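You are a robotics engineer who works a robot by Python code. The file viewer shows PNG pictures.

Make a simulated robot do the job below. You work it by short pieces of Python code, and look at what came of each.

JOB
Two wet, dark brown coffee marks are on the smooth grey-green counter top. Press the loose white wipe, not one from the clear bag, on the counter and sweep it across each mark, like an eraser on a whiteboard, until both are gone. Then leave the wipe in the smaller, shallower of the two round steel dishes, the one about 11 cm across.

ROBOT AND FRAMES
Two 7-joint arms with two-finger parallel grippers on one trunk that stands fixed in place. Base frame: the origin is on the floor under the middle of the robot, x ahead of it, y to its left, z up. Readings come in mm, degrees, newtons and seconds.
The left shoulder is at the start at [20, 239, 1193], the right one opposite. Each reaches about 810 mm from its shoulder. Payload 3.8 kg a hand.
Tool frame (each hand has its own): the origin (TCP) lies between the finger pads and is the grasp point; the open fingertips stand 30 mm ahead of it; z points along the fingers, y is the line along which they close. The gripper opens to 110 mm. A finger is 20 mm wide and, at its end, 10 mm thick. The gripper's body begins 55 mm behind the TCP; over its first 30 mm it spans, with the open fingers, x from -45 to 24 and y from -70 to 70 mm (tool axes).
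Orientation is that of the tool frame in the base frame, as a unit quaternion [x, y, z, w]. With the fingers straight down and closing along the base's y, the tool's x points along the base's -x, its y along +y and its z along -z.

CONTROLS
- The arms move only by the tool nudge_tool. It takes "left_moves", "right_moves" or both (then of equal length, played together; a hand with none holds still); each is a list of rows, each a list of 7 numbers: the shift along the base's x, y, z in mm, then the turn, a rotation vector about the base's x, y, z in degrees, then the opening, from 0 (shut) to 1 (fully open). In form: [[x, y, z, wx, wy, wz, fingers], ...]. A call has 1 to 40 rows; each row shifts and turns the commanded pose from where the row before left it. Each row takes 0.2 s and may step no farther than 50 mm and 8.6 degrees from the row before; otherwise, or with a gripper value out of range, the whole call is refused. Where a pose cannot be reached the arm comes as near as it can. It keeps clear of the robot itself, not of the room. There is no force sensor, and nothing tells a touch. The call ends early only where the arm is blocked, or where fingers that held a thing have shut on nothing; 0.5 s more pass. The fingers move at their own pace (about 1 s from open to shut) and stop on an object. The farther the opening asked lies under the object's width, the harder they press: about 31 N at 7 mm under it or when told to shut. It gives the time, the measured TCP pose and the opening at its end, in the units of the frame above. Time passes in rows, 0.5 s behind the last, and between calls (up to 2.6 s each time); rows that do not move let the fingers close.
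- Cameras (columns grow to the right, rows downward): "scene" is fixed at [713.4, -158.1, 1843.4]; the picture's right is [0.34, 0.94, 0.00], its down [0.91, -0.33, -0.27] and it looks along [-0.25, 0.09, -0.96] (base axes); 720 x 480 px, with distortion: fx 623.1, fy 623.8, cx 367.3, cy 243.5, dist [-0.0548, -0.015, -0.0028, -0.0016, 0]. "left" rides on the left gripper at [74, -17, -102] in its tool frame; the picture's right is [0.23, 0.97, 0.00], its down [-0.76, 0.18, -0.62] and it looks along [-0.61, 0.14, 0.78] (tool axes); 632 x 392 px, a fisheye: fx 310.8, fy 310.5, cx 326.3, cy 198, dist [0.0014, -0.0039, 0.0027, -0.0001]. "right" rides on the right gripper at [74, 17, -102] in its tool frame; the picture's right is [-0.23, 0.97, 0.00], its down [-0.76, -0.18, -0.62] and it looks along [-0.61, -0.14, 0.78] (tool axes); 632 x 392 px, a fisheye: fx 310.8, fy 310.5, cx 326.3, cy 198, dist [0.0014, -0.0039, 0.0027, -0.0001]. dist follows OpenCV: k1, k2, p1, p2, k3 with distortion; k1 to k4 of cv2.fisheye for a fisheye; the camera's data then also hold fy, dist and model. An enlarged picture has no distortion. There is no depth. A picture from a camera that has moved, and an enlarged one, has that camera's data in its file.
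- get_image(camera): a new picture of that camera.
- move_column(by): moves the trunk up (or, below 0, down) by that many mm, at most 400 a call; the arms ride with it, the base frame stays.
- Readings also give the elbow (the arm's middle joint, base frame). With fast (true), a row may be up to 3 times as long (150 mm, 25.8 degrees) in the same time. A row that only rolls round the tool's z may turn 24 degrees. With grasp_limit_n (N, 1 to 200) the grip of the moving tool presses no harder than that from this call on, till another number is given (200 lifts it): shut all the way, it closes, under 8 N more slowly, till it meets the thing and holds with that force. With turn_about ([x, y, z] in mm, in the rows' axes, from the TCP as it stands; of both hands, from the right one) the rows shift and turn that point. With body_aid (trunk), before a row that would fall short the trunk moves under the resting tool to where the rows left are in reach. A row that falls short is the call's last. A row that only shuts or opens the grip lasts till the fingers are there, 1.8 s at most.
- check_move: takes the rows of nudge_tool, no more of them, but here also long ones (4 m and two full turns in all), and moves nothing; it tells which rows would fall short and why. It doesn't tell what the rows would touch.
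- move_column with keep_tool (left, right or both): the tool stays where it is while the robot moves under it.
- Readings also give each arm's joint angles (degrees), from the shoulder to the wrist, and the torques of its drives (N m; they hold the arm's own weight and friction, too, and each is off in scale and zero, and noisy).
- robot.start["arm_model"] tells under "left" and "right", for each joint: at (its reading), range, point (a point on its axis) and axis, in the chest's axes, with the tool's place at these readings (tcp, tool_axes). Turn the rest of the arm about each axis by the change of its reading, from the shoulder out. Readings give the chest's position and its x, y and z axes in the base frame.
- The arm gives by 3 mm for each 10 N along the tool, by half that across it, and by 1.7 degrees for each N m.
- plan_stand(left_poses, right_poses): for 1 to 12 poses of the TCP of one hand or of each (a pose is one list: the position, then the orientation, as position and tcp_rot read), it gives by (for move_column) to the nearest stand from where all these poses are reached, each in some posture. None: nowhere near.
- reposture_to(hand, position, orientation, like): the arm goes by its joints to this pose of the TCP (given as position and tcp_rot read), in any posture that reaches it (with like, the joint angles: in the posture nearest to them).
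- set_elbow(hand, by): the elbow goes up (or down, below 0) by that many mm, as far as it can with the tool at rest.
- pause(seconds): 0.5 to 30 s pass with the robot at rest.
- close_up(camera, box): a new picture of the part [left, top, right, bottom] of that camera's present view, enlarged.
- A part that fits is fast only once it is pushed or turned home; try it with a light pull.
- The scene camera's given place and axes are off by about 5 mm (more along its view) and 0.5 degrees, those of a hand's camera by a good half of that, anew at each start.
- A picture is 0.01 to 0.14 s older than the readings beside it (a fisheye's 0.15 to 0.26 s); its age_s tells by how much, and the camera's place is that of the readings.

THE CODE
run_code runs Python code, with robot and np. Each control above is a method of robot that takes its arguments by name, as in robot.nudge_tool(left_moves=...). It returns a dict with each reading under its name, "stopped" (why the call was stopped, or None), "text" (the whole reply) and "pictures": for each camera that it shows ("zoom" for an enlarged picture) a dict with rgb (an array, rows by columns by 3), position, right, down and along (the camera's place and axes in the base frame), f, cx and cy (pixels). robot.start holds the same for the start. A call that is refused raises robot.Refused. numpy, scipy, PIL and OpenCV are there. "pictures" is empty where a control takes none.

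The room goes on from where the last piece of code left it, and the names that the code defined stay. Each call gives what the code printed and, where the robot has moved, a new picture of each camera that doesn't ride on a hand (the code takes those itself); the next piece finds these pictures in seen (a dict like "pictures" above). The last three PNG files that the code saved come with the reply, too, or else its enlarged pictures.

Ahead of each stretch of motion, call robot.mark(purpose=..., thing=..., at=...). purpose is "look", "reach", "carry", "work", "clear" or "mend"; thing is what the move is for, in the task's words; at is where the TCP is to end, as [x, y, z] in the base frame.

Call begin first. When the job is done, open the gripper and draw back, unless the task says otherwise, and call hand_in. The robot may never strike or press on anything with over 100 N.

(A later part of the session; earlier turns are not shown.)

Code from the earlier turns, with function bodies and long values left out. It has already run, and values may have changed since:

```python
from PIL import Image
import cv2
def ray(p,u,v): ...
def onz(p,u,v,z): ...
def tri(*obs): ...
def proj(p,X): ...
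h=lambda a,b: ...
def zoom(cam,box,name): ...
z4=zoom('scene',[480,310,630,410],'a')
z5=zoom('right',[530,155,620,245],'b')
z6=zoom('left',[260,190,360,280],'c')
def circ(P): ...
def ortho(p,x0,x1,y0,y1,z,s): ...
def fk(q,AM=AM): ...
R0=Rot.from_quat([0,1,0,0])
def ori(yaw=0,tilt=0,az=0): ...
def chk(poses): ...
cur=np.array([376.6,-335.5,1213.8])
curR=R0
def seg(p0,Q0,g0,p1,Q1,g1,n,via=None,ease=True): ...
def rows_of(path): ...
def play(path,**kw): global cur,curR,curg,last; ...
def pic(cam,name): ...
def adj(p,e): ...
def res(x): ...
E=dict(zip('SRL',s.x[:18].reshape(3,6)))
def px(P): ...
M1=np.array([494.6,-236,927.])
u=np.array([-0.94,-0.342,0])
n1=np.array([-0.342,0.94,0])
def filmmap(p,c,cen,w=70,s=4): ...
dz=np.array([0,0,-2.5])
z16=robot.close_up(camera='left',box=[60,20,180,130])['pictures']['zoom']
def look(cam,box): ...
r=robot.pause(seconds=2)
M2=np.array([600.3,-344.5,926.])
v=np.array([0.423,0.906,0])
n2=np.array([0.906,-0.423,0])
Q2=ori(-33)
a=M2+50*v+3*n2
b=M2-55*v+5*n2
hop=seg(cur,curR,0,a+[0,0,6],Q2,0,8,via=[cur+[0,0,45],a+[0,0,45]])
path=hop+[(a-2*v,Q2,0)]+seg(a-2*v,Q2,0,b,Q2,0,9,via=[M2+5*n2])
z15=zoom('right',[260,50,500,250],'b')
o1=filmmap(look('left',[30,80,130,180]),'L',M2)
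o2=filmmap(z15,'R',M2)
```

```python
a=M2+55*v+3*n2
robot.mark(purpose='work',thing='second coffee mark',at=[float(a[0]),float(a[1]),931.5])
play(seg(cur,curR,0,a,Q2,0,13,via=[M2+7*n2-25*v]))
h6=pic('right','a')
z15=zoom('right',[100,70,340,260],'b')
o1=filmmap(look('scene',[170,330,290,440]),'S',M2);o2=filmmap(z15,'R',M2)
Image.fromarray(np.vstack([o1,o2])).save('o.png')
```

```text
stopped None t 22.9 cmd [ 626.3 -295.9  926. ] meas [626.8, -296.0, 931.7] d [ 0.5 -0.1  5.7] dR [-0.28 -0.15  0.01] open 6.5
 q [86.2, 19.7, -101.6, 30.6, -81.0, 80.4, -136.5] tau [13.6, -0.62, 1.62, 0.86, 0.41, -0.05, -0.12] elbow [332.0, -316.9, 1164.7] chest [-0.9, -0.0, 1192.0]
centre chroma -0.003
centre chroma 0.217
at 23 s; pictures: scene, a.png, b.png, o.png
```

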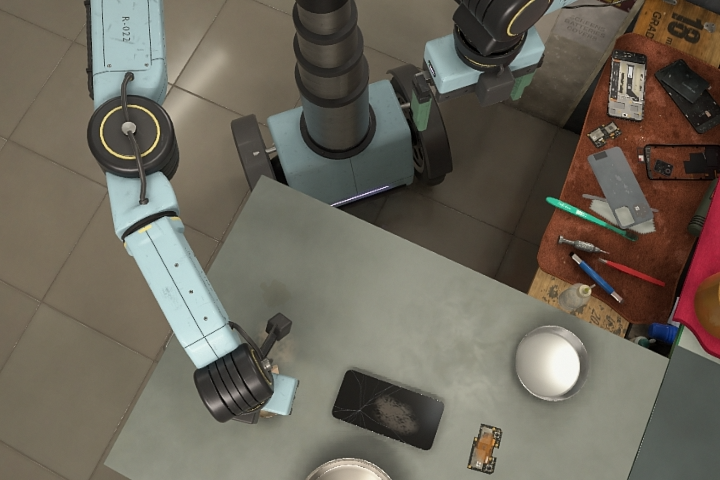

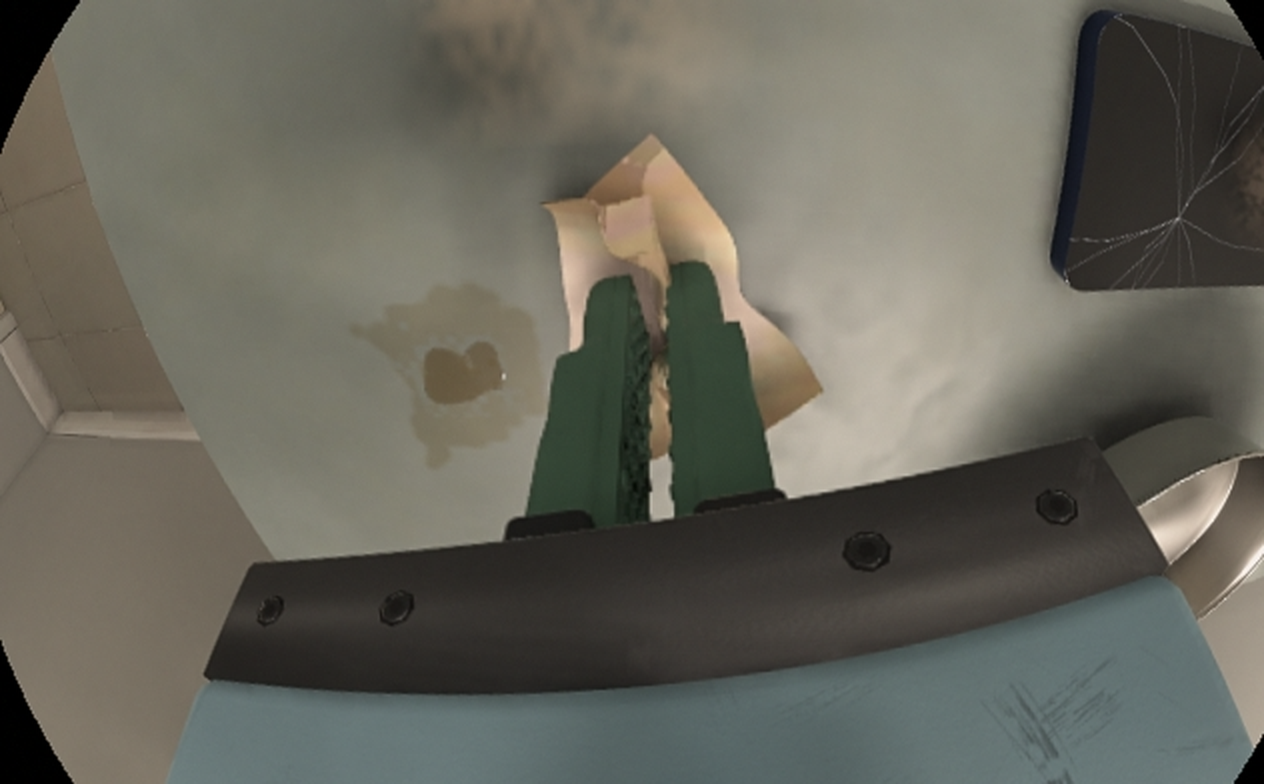

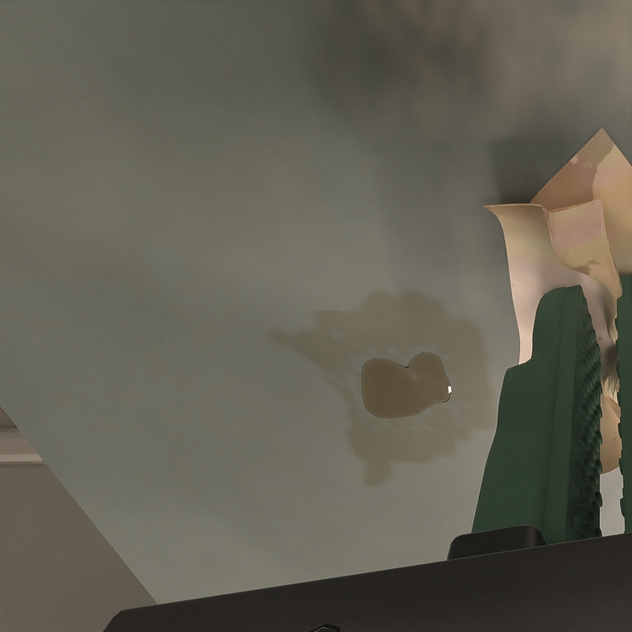

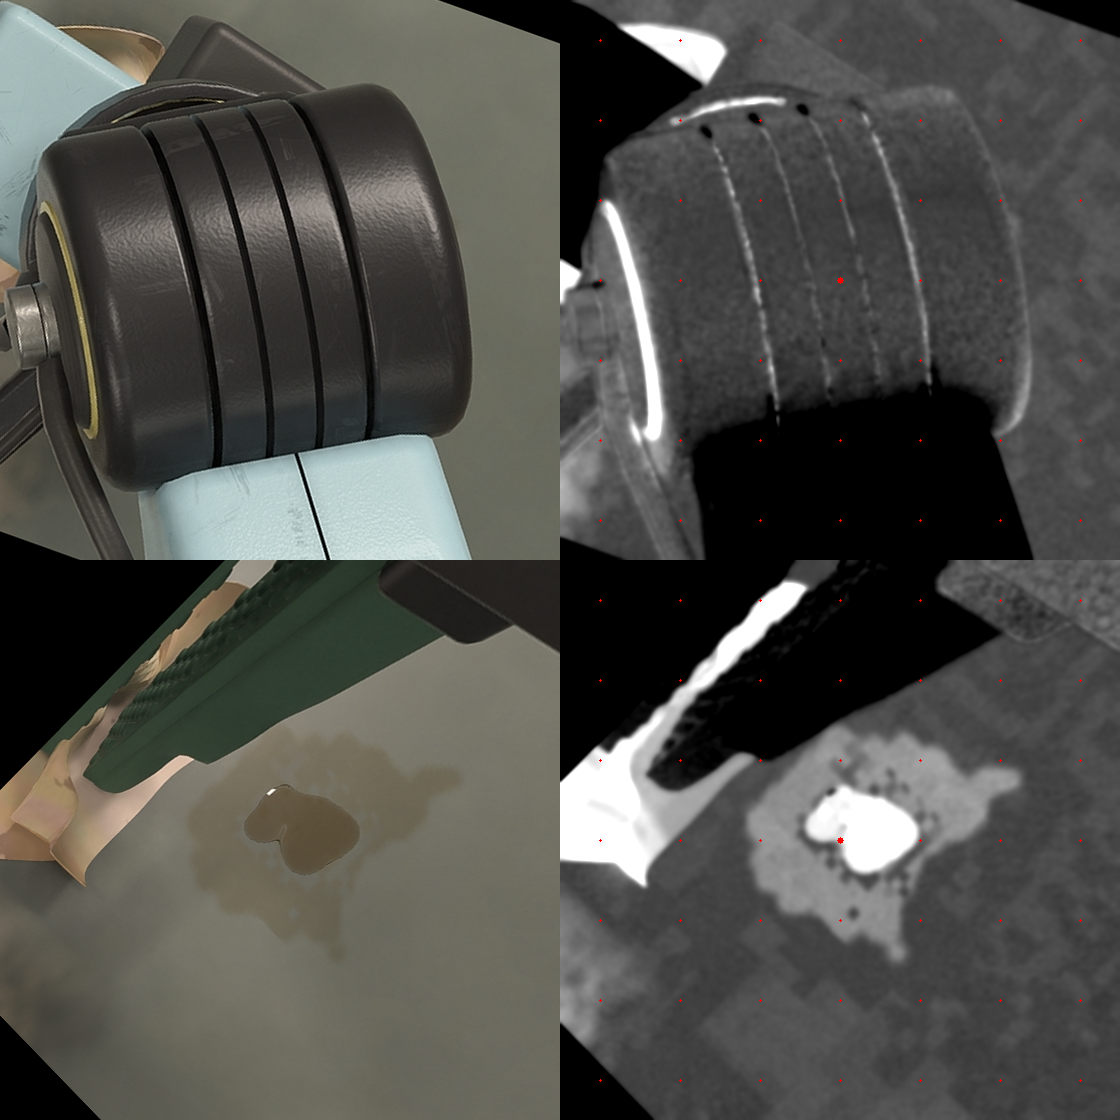

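```python
b=M2-42*v-6*n2;a=M2+58*v+0*n2
path=seg(cur,curR,0,b,Q2,0,10,via=[M2+30*v-16*n2,M2-30*v-18*n2])+seg(b,Q2,0,a,Q2,0,12,via=[M2-35*v+22*n2,M2+20*v+20*n2])
print(robot.check_move(right_moves=rows_of(path))['text'],max(np.hypot(p[0][0]-19,p[0][1]+239) for p in path))
robot.mark(purpose='work',thing='second coffee mark',at=[float(a[0]),float(a[1]),931.5])
play(path)
h6=pic('right','a')
z15=zoom('right',[100,70,340,260],'b')
o1=filmmap(look('left',[60,20,180,130]),'L',M1);o2=filmmap(z15,'R',M2)
Image.fromarray(np.vstack([o1,o2])).save('o.png')
```

```text
every row is in reach 609.5202017665398
stopped None t 27.9 cmd [ 624.8 -292.   926. ] meas [625.7, -293.1, 931.8] d [ 0.9 -1.1  5.8] dR [-0.28 -0.15  0.12] open 6.5
 q [86.4, 20.1, -102.7, 32.3, -80.2, 79.7, -135.4] tau [13.1, -0.22, 1.27, 1.45, 0.45, 0.1, -0.05] elbow [330.1, -319.7, 1169.6] chest [0.3, 0.2, 1194.5]
centre chroma 0.027
centre chroma 0.069
at 28 s; pictures: scene, a.png, b.png, o.png
```

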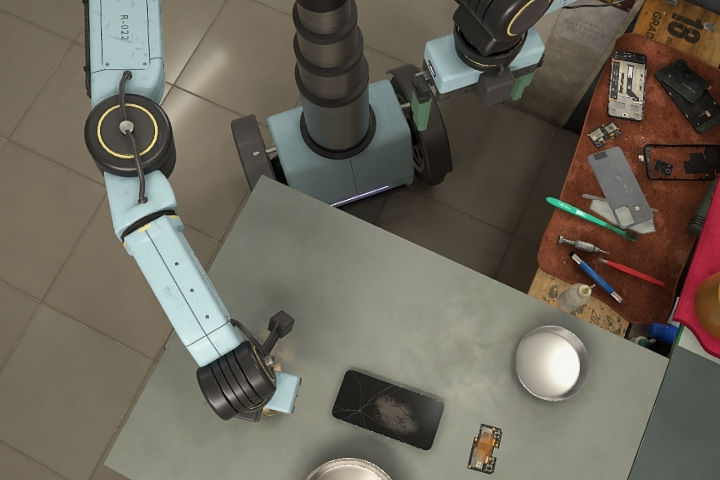

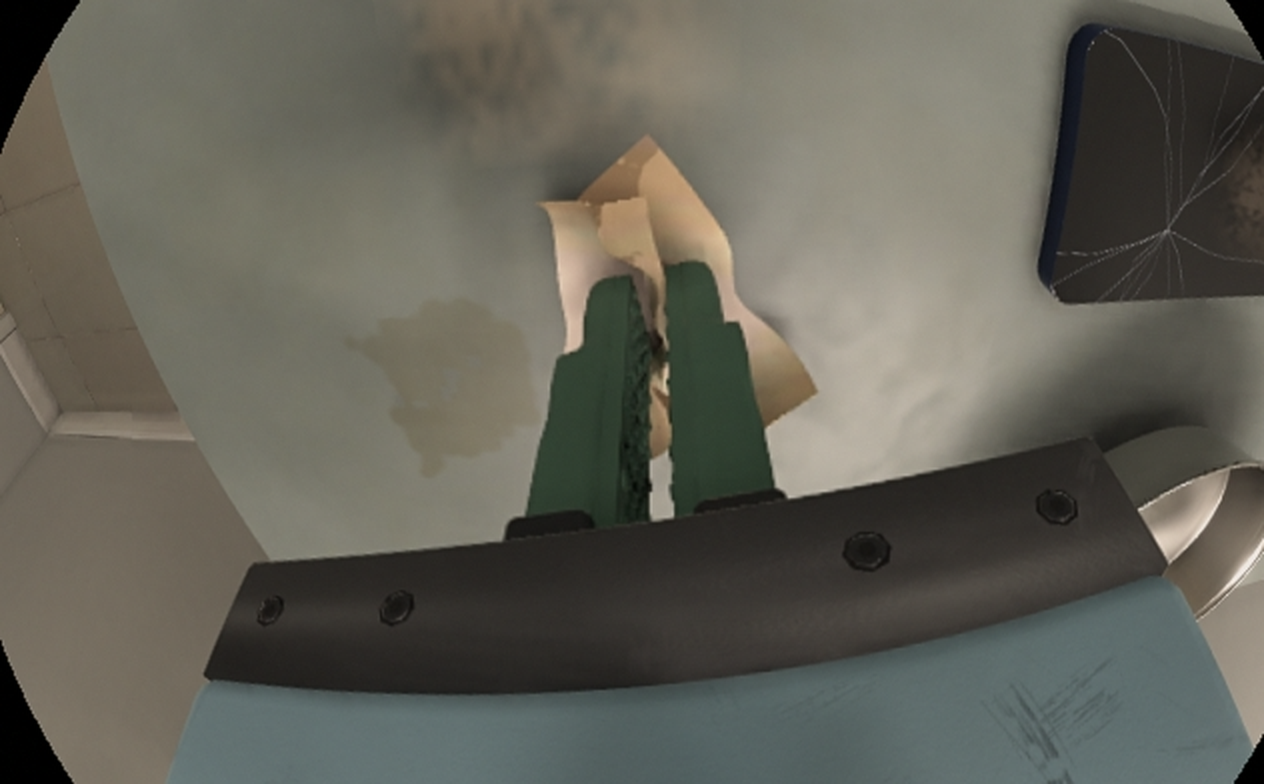

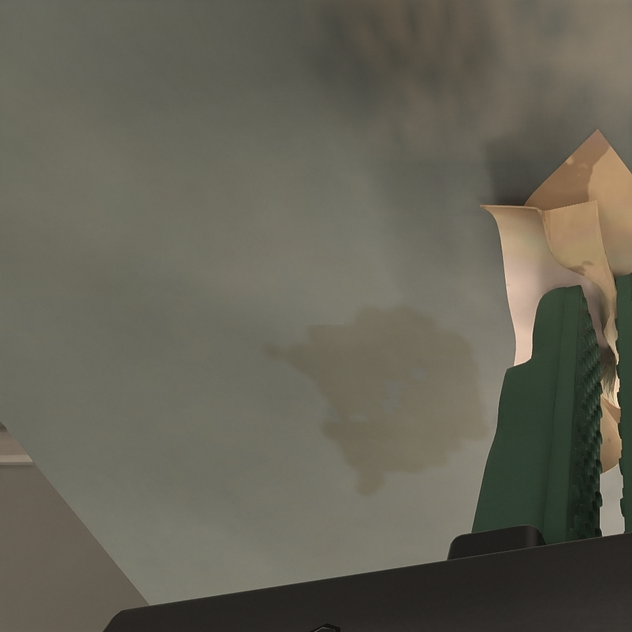

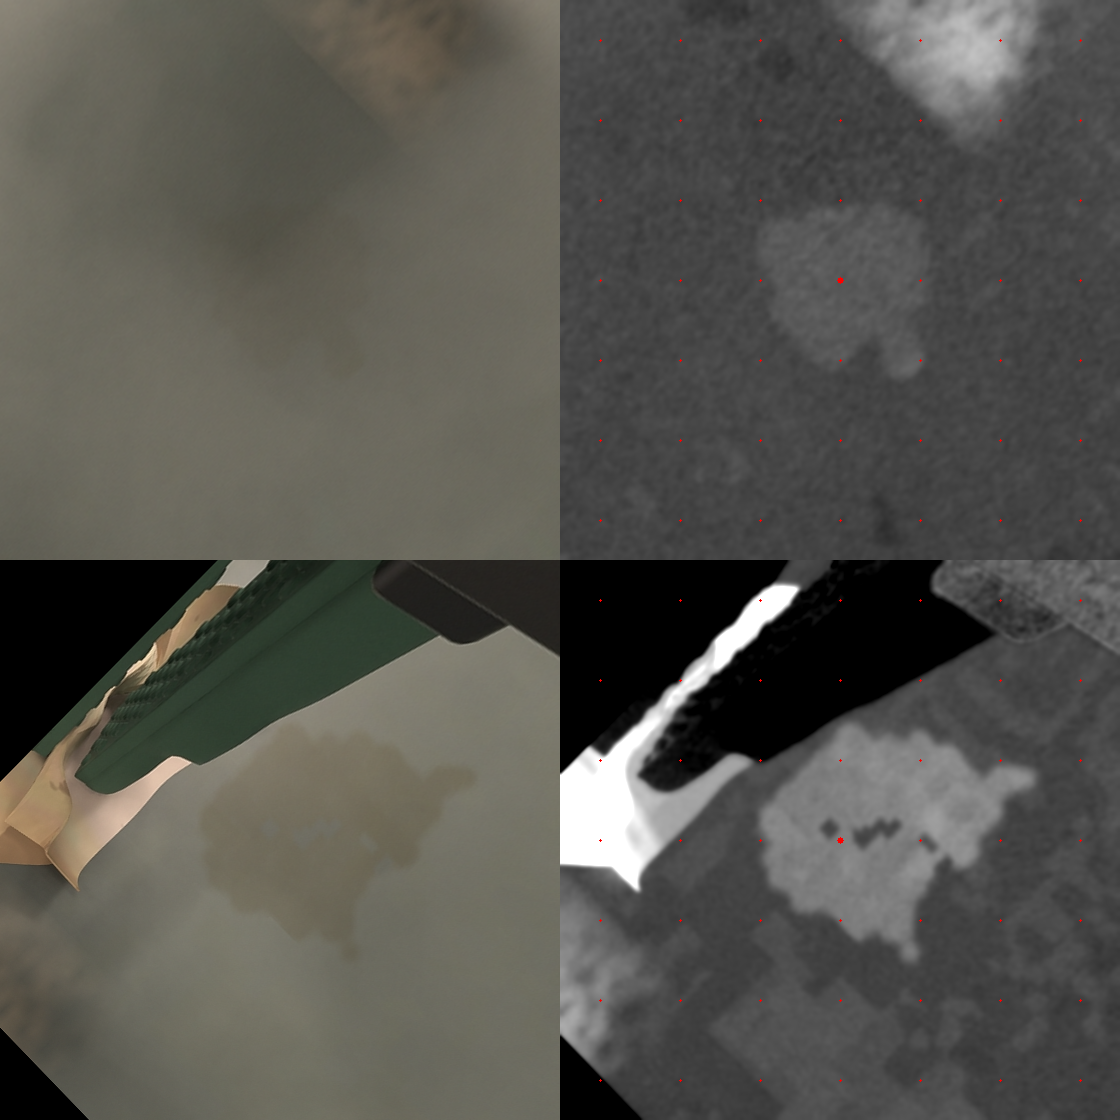

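```python
b=M2-32*v-10*n2;a=M2+60*v-2*n2
path=seg(cur,curR,0,b,Q2,0,9,via=[M2+25*v-17*n2])+seg(b,Q2,0,a,Q2,0,10,via=[M2-30*v+14*n2,M2+20*v+12*n2])
robot.mark(purpose='work',thing='second coffee mark',at=[float(a[0]),float(a[1]),931.5])
play(path)
h6=pic('right','a')
z15=zoom('right',[150,125,290,255],'b')
o1=filmmap(look('left',[60,20,180,130]),'L',M1);o2=filmmap(look('right',[100,70,340,260]),'R',M2)
Image.fromarray(np.vstack([o1,o2])).save('o.png')
```

```text
stopped None t 32.0 cmd [ 623.9 -289.3  926. ] meas [625.6, -290.6, 930.6] d [ 1.7 -1.3  4.6] dR [-0.39 -0.12  0.01] open 6.5
 q [86.2, 20.3, -101.7, 33.0, -81.3, 79.9, -134.7] tau [12.57, -0.89, 1.49, 0.95, 0.46, 0.02, -0.09] elbow [332.0, -322.3, 1167.4] chest [0.2, 0.2, 1194.5]
centre chroma 0.014
centre chroma 0.049
at 32 s; pictures: scene, a.png, b.png, o.png
```

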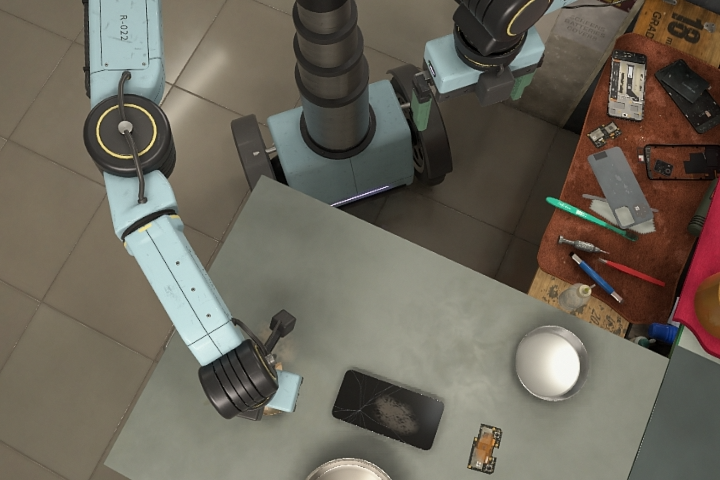

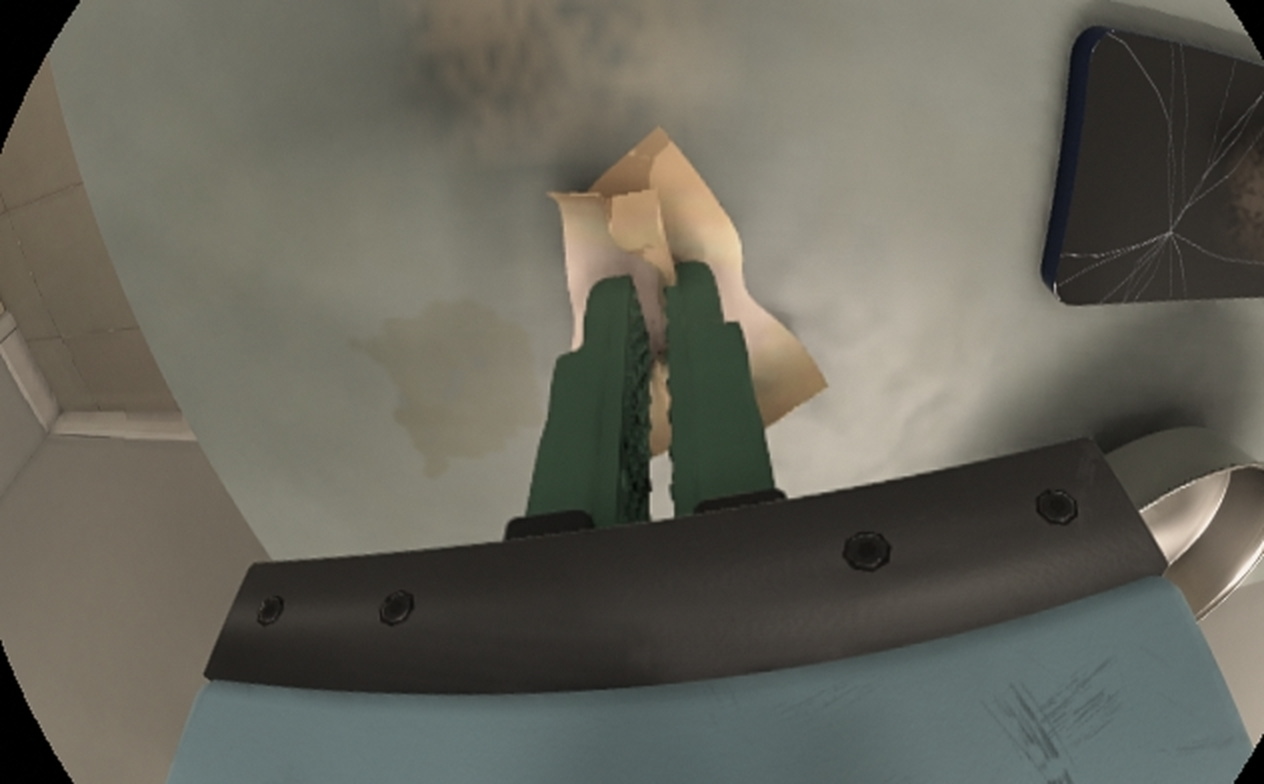

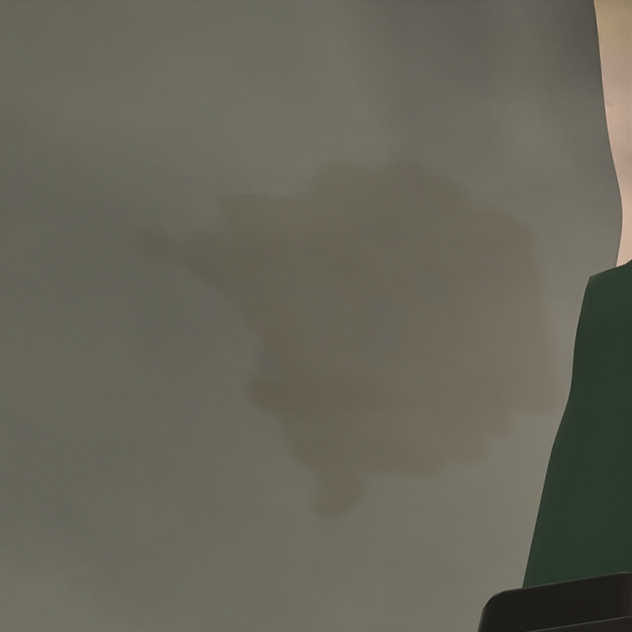

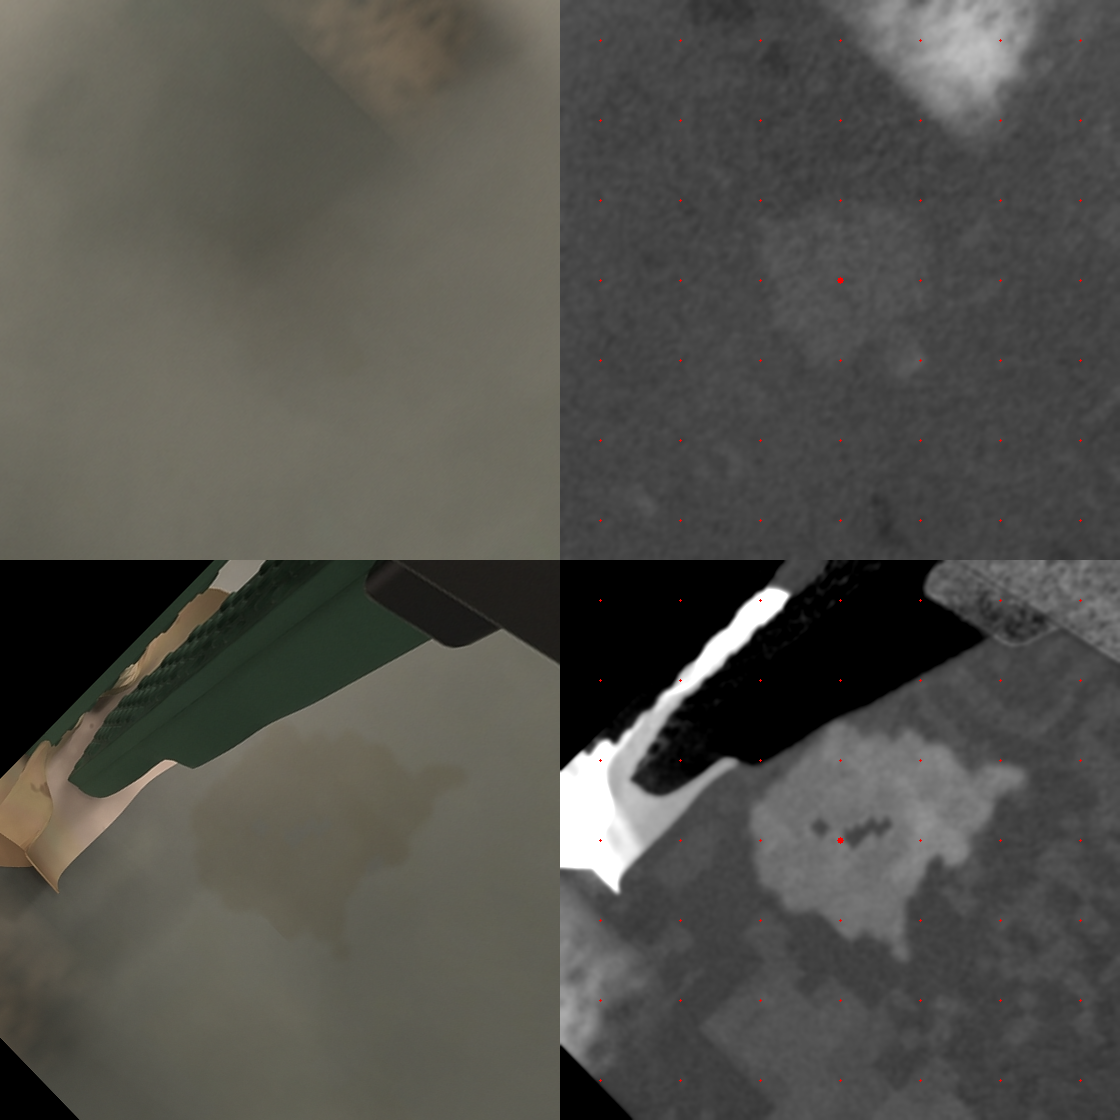

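```python
for zz in [922,925,928]:
    print(zz,'S',circ([onz(adj(z4,E['S']),*q,zz) for q in [(163,250),(330,76),(520,262),(352,431),(466,139),(214,368)]])[:2],
      'L',circ([onz(adj(z6,E['L']),*q,zz) for q in [(121,357),(313,222),(505,357),(470,434),(165,268),(463,272)]])[:2],
      'R',circ([onz(adj(z5,E['R']),*q,zz) for q in [(143,343),(220,401),(393,277),(332,238),(230,267),(320,366)]])[:2])
D=np.array([733,112,900.]);er=np.array([713,351,0.]);er/=np.linalg.norm(er)
for yaw in [5,12,18]:
    Q3=ori(yaw,52,26);tip=D-10*er+[0,0,100];P3=tip-Q3.apply([0,0,30])
    path=seg(cur,curR,0,P3,Q3,0,17,via=[cur+[0,5,110],(660,-60,1030)])
    L=[[0,float(d),0,0,0,0,1.0] for d in np.diff([0]+[p[0][1] for p in seg([0,0,0],R0,1,[0,100,0],R0,1,12)])]+[[0,0,0,0,0,0,1.0]]*5
    print(yaw,robot.check_move(right_moves=rows_of(path),left_moves=L)['text'])
print([round(np.linalg.norm(p-Q.apply([0,0,190])-[20,-239,1194])) for p,Q,g in path])
print(np.linalg.norm(np.array(rows_of(path))[:,:3],axis=1).round(),P3)
```

```text
922 S (array([731.8, 113.1]), np.float64(109.6)) L (array([739.2, 110.8]), np.float64(109.3)) R (array([738.6, 120.5]), np.float64(109.2))
925 S (array([731.7, 112.2]), np.float64(109.2)) L (array([736. , 110.3]), np.float64(108.4)) R (array([735.2, 117.2]), np.float64(108.4))
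928 S (array([731.6, 111.3]), np.float64(108.8)) L (array([732.8, 109.8]), np.float64(107.5)) R (array([731.9, 113.9]), np.float64(107.6))
5 every row is in reach
12 every row is in reach
18 every row is in reach
[604, 595, 586, 576, 567, 559, 553, 549, 548, 551, 557, 565, 575, 586, 596, 606, 614]
[11. 13. 15. 18. 21. 25. 28. 32. 35. 36. 37. 36. 34. 31. 27. 22. 17.] [ 702.78043532   97.22008024 1018.46984426]
at 32 s; pictures: scene
```

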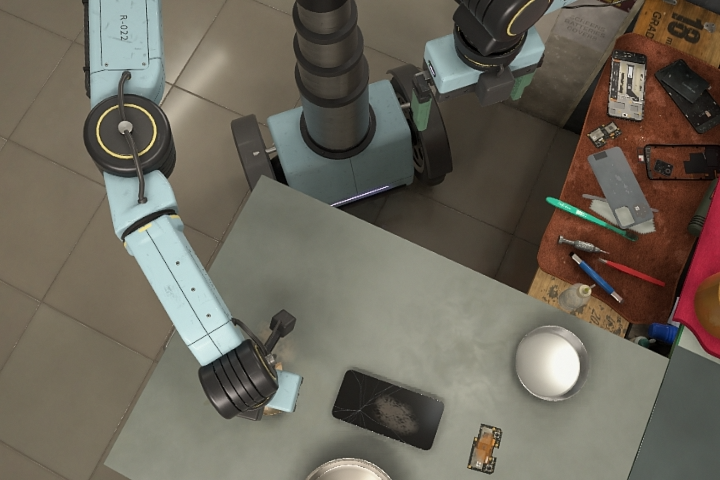

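```python
D=np.array([732,112,900.])
Q3=ori(12,52,26);tip=D-10*er+[0,0,100];P3=tip-Q3.apply([0,0,30])
path=seg(cur,curR,0,P3,Q3,0,17,via=[cur+[0,5,110],(660,-60,1030)])
robot.mark(purpose='carry',thing='loose white wipe to the smaller steel dish',at=[float(x) for x in P3])
r=play(path,left_moves=L);print(r['left_position'])
h7=pic('right','a')
l7=pic('left','b')
z17=zoom('scene',[450,290,630,430],'c')
```

```text
stopped None t 35.7 cmd [ 701.8   97.2 1018.5] meas [700.5, 98.1, 1017.7] d [-1.3  0.9 -0.8] dR [-0.06 -0.18  0.2 ] open 6.0
 q [87.1, -11.4, -101.1, 31.5, -106.5, 33.5, -135.3] tau [18.52, 0.19, 2.53, 0.6, -0.12, -0.54, -0.03] elbow [330.3, -144.1, 1170.2] chest [-1.0, 1.2, 1192.7]
[416.5, 165.4, 1190.7]
at 36 s; pictures: scene, a.png, b.png, c.png
```

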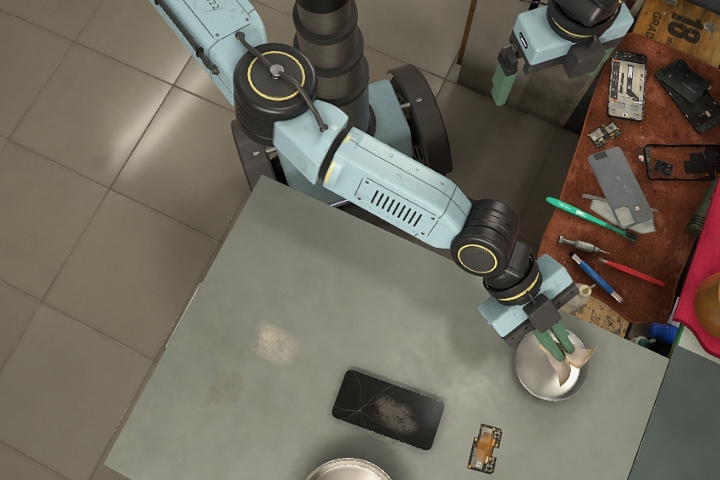

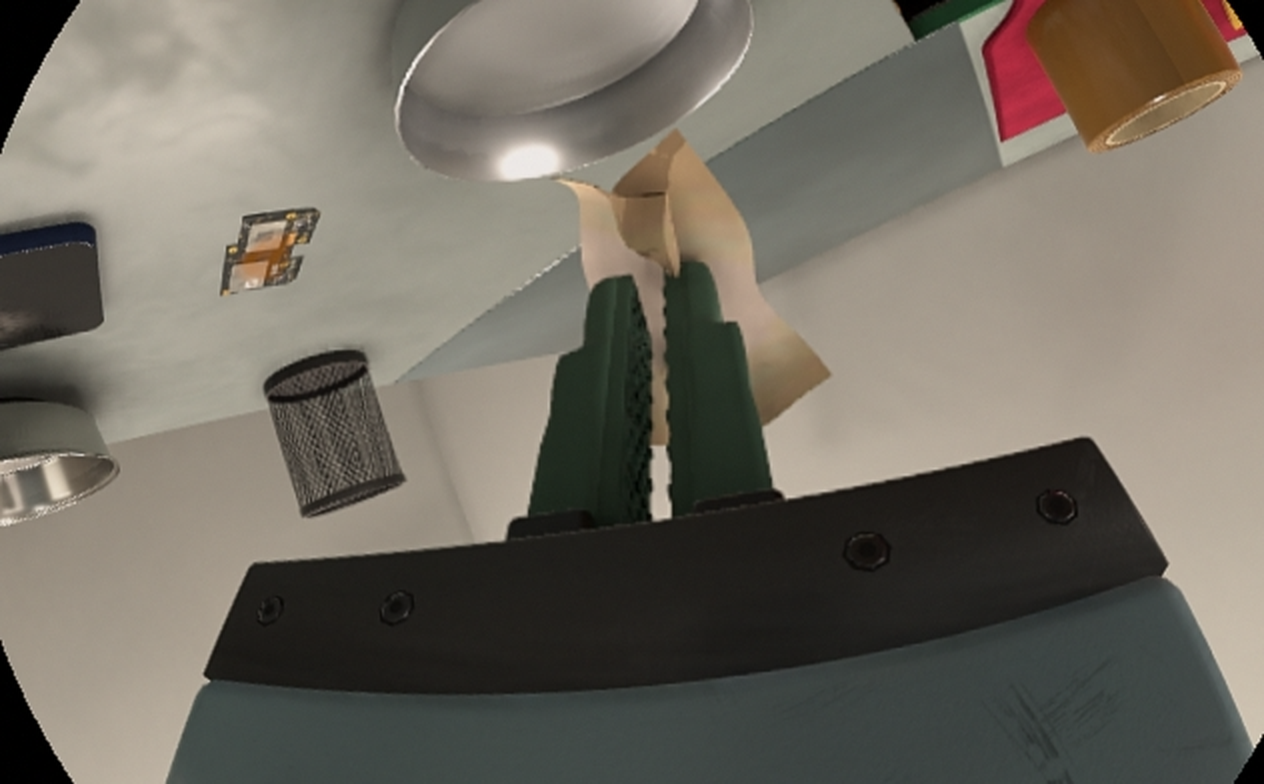

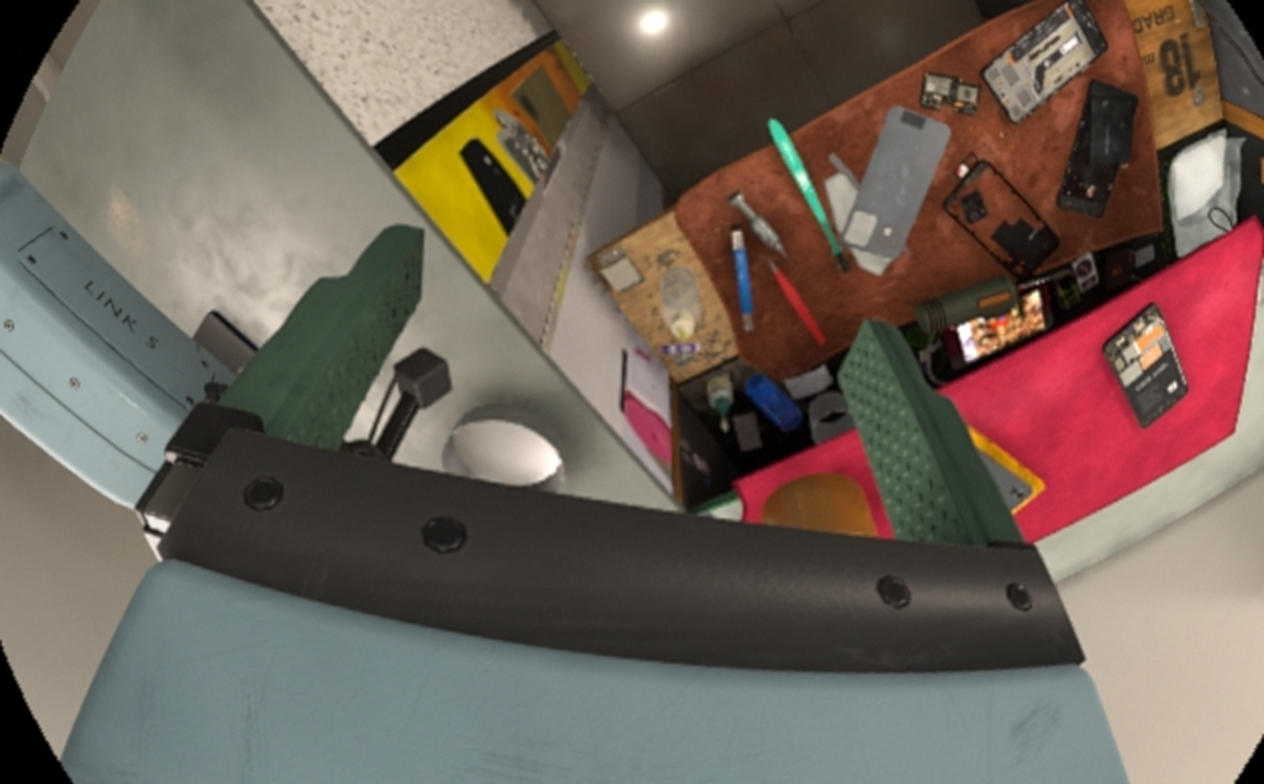

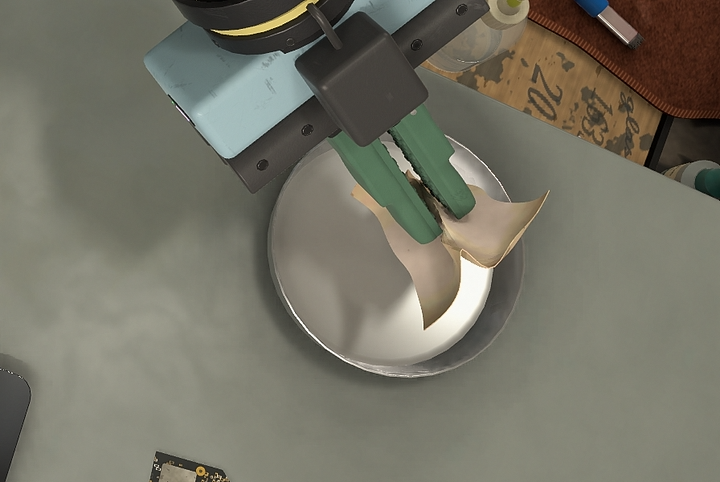

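```python
print(circ([onz(adj(h7,E['R']),*h(*q),928) for q in [(396,105),(440,173),(520,180),(700,107),(753,20),(440,27)]]))
robot.mark(purpose='carry',thing='loose white wipe into the smaller steel dish',at=[701,98,950])
r=robot.move_column(by=-68);print(r['text'])
cur=cur+[0,0,-68]
h8=pic('right','a')
l8=zoom('left',[150,150,330,280],'b')
z18=zoom('scene',[450,290,630,430],'c')
```

```text
(array([734.5, 113.7]), np.float64(111.0), np.float64(0.74))
time: 37.1
left_position: [415.6, 165.5, 1124.4]
left_tcp_rot: [0.0, 1.0, 0.0, 0.001]
left_opening: 110.1
left_joint angles: [113.1, 37.8, -86.5, 99.5, -68.6, 103.9, -115.0]
left_joint torques: [17.58, 0.5, 3.82, -2.77, -0.11, -0.11, -0.04]
left_elbow: [273.1, 411.9, 1230.4]
right_position: [701.8, 96.8, 950.6]
right_tcp_rot: [-0.095, 0.893, 0.15, 0.413]
right_opening: 6.0
right_joint angles: [88.0, -11.3, -103.1, 32.0, -104.8, 33.1, -134.6]
right_joint torques: [18.13, 0.29, 2.54, 0.28, -0.1, -0.54, -0.05]
right_elbow: [331.7, -149.9, 1108.2]
trunk travel left (down, up): [-221.0, 349.0]
chest position: [0.7, 0.1, 1124.1]
chest axes: [[1.0, 0.0, 0.0003], [0.0, 1.0, 0.0], [-0.0003, 0.0, 1.0]]
at 37 s; pictures: scene, a.png, b.png, c.png
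```

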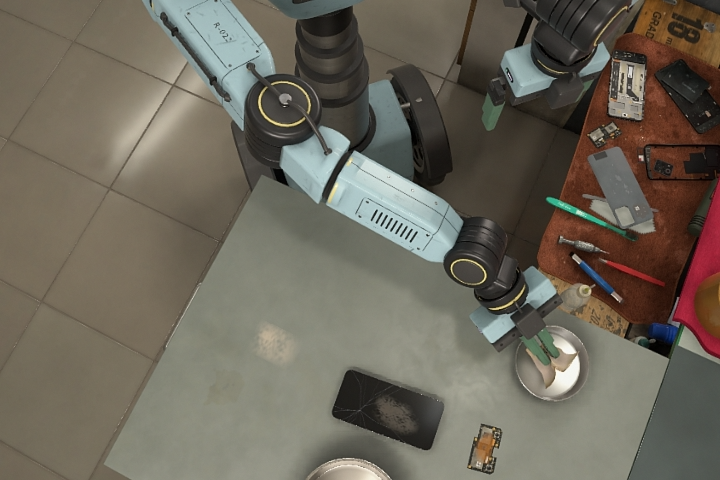

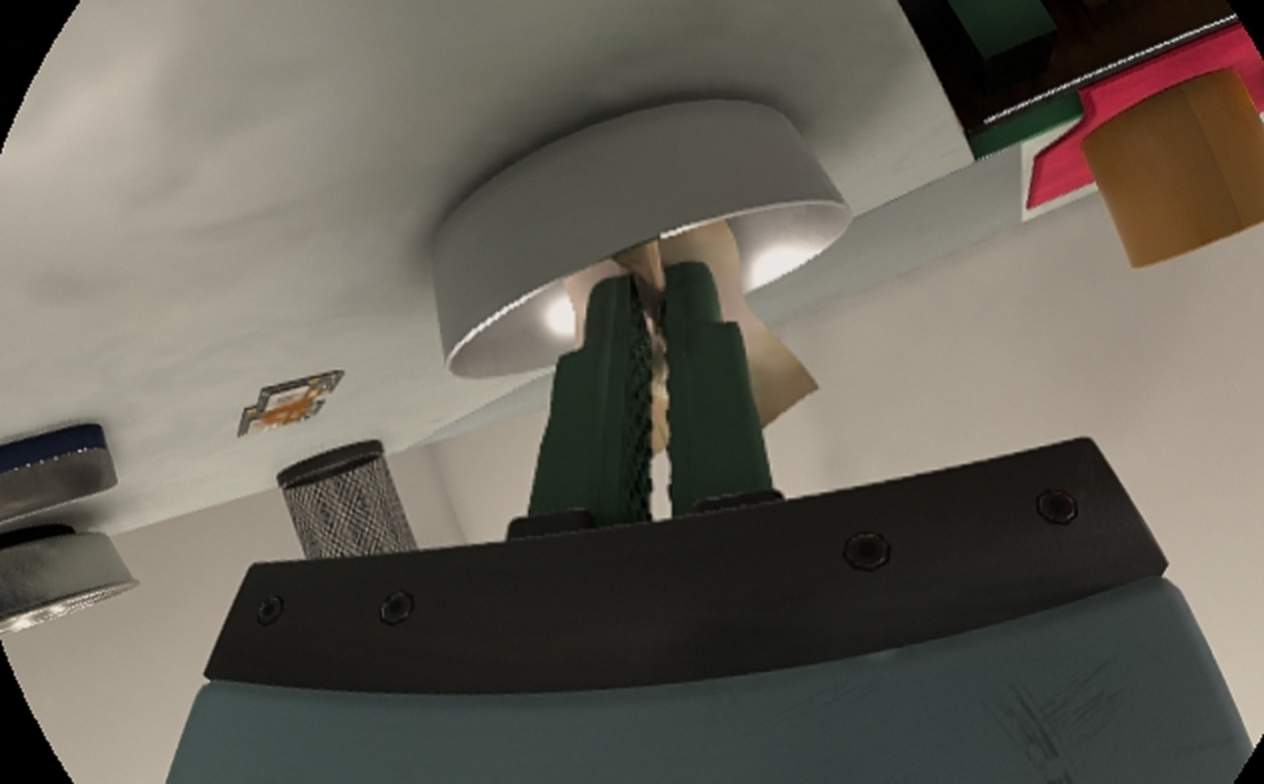

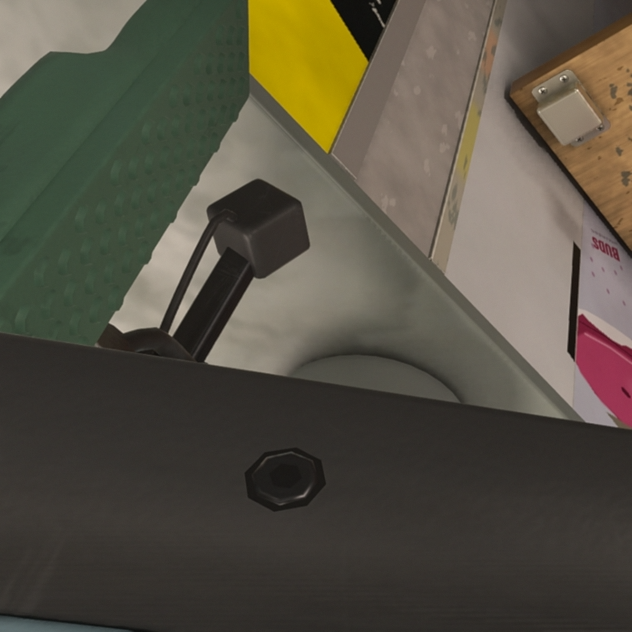

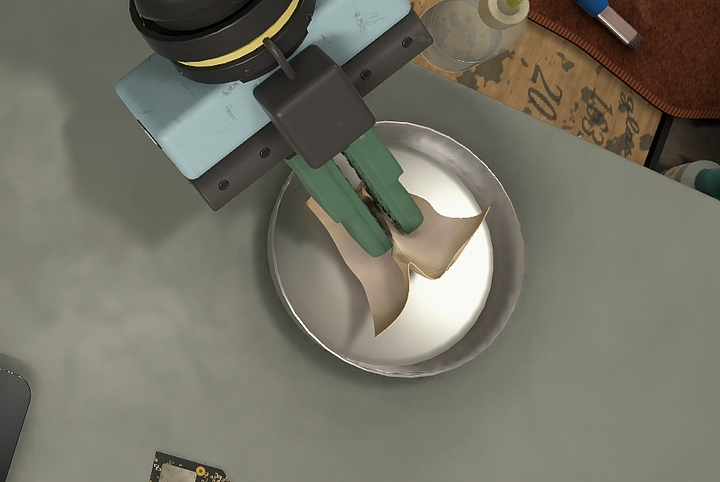

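```python
Q4=ori(12,53,26);tip=D-3.5*er+[0,0,18];P4=tip-Q4.apply([0,0,30])
path=seg(cur,curR,0,P4,Q4,0,4)
t=robot.check_move(right_moves=rows_of(path))['text'];print(t,P4,P4+Q4.apply([74,17,-102]))
if 'every row' in t:
    robot.mark(purpose='carry',thing='loose white wipe into the smaller steel dish',at=[float(x) for x in P4])
    play(path)
    h8=pic('right','a')
    z18=zoom('scene',[480,310,630,410],'c')
```

```text
every row is in reach [707.32561054  99.95119752 936.05445069] [582.41672804  77.29950937 943.38057509]
stopped None t 38.5 cmd [707.3 100.  936.1] meas [705.9, 100.0, 934.4] d [-1.4  0.  -1.7] dR [-0.21  0.13  0.23] open 6.1
 q [85.1, -14.7, -101.8, 24.3, -102.6, 30.8, -140.7] tau [17.81, -0.97, 2.24, 0.15, 0.12, -0.52, -0.1] elbow [322.4, -128.9, 1093.9] chest [0.9, -0.1, 1124.0]
at 39 s; pictures: scene, a.png, c.png
```

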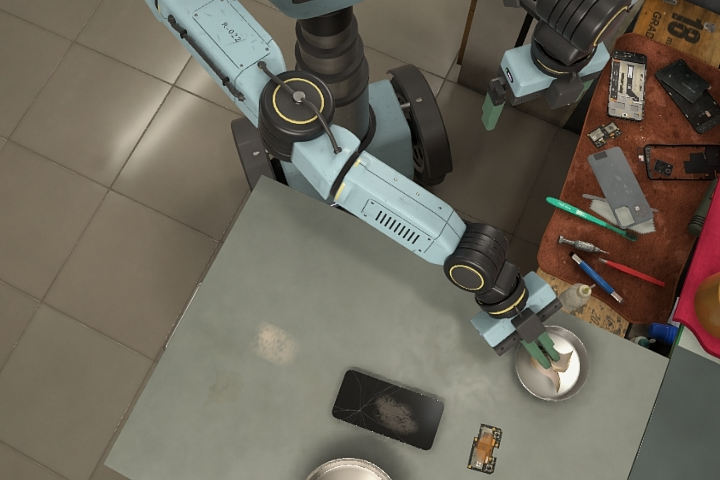

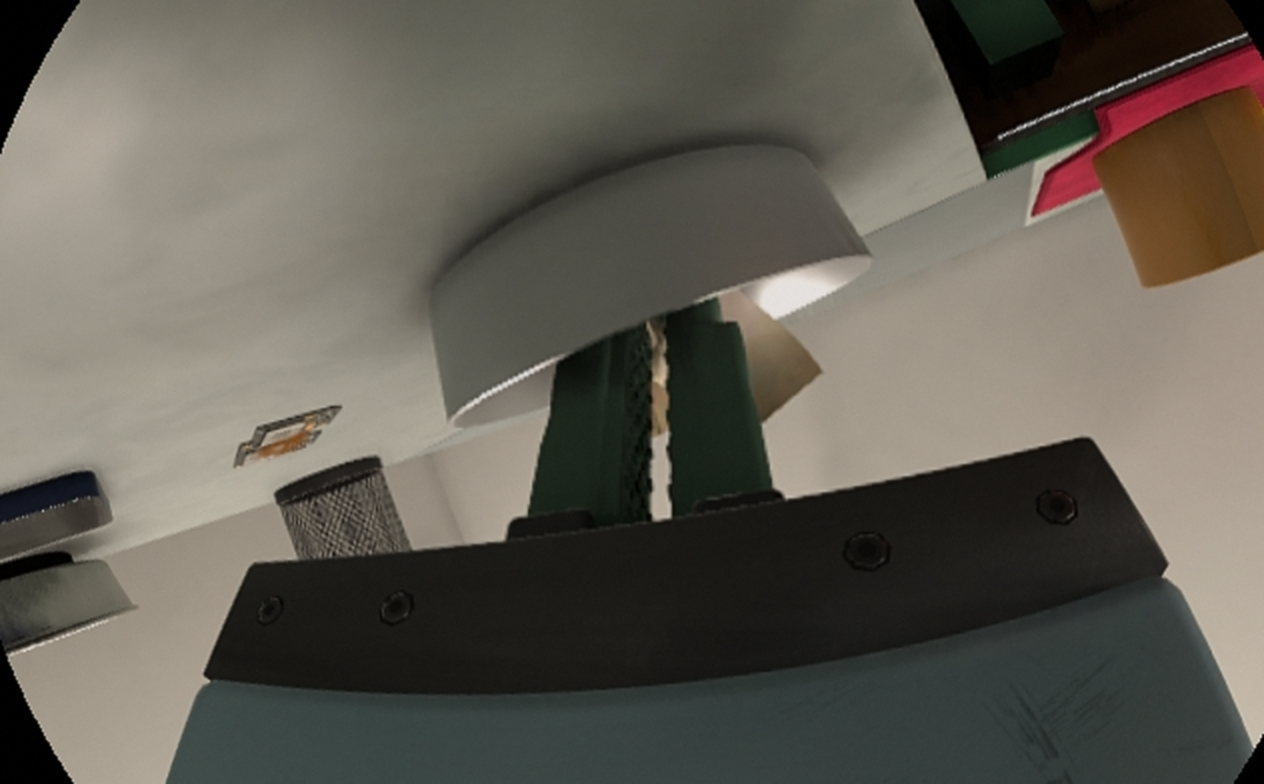

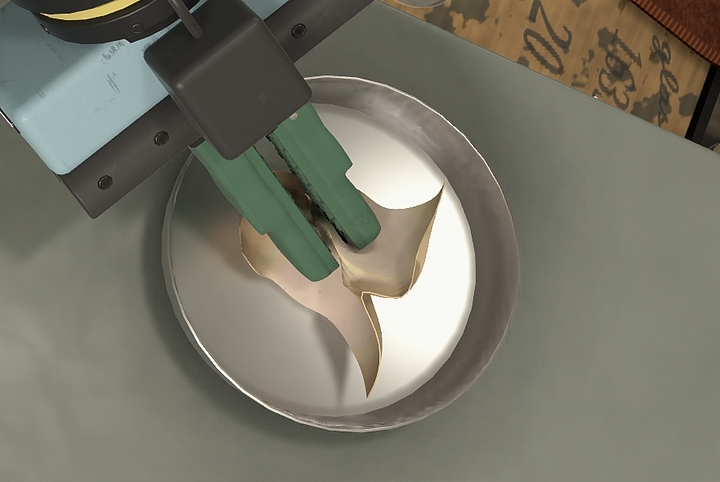

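```python
def clear(P,Q,g):
    th=np.linspace(0,2*np.pi,360);R=np.c_[733+54*np.cos(th),113+54*np.sin(th),np.full(360,928.)]
    q=Q.inv().apply(R-P);q[:,1]=abs(q[:,1]);d=[]
    for lo,hi in[((-10,g/2,8),(10,g/2+10,30)),((-10,g/2,-55),(10,g/2+19,8)),((-45,0,-85),(24,70,-55))]:
        d.append(np.linalg.norm(np.maximum(0,np.maximum(np.array(lo)-q,q-np.array(hi))),axis=1).min().round(1))
    return d
Pm=np.array(last['right_position'])
for g in[6,20,30,40]: print(g,clear(Pm,Q4,g),clear(Pm+[0,0,6],Q4,g))
if min(clear(Pm+[0,0,6],Q4,30))>3:
    robot.mark(purpose='clear',thing='loose white wipe',at=[float(x) for x in cur+[0,0,6]])
    play([(cur+[0,0,2],Q4,0.13),(cur+[0,0,4.5],Q4,0.2),(cur+[0,0,6],Q4,0.27)])
    h8=pic('right','a')
    z18=zoom('scene',[480,310,630,410],'c')
```

```text
6 [np.float64(22.8), np.float64(2.4), np.float64(39.7)] [np.float64(21.2), np.float64(7.1), np.float64(43.3)]
20 [np.float64(19.6), np.float64(0.0), np.float64(39.7)] [np.float64(18.0), np.float64(3.5), np.float64(43.3)]
30 [np.float64(16.8), np.float64(0.0), np.float64(39.7)] [np.float64(15.3), np.float64(0.7), np.float64(43.3)]
40 [np.float64(13.5), np.float64(0.0), np.float64(39.7)] [np.float64(12.4), np.float64(0.0), np.float64(43.3)]
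at 39 s; pictures: none, as the robot has not moved
```

```python
print(clear(Pm+[0,0,10],Q4,24))
robot.mark(purpose='clear',thing='loose white wipe',at=[float(x) for x in cur+[0,0,10]])
play([(cur+[0,0,5],Q4,0.0),(cur+[0,0,8],Q4,0.14),(cur+[0,0,10],Q4,0.22)])
h8=pic('right','a')
z18=zoom('scene',[480,310,630,410],'c')
```

```text
[np.float64(16.3), np.float64(5.4), np.float64(45.8)]
stopped None t 39.7 cmd [707.3 100.  946.1] meas [707.2, 97.9, 945.5] d [-0.1 -2.1 -0.6] dR [-0.17  0.25  0.15] open 24.8
 q [86.0, -14.4, -101.4, 24.9, -102.2, 31.6, -140.7] tau [18.03, -1.04, 2.05, 0.22, -0.01, -0.52, -0.07] elbow [325.2, -130.9, 1097.1] chest [1.0, 0.1, 1124.0]
at 40 s; pictures: scene, a.png, c.png
```

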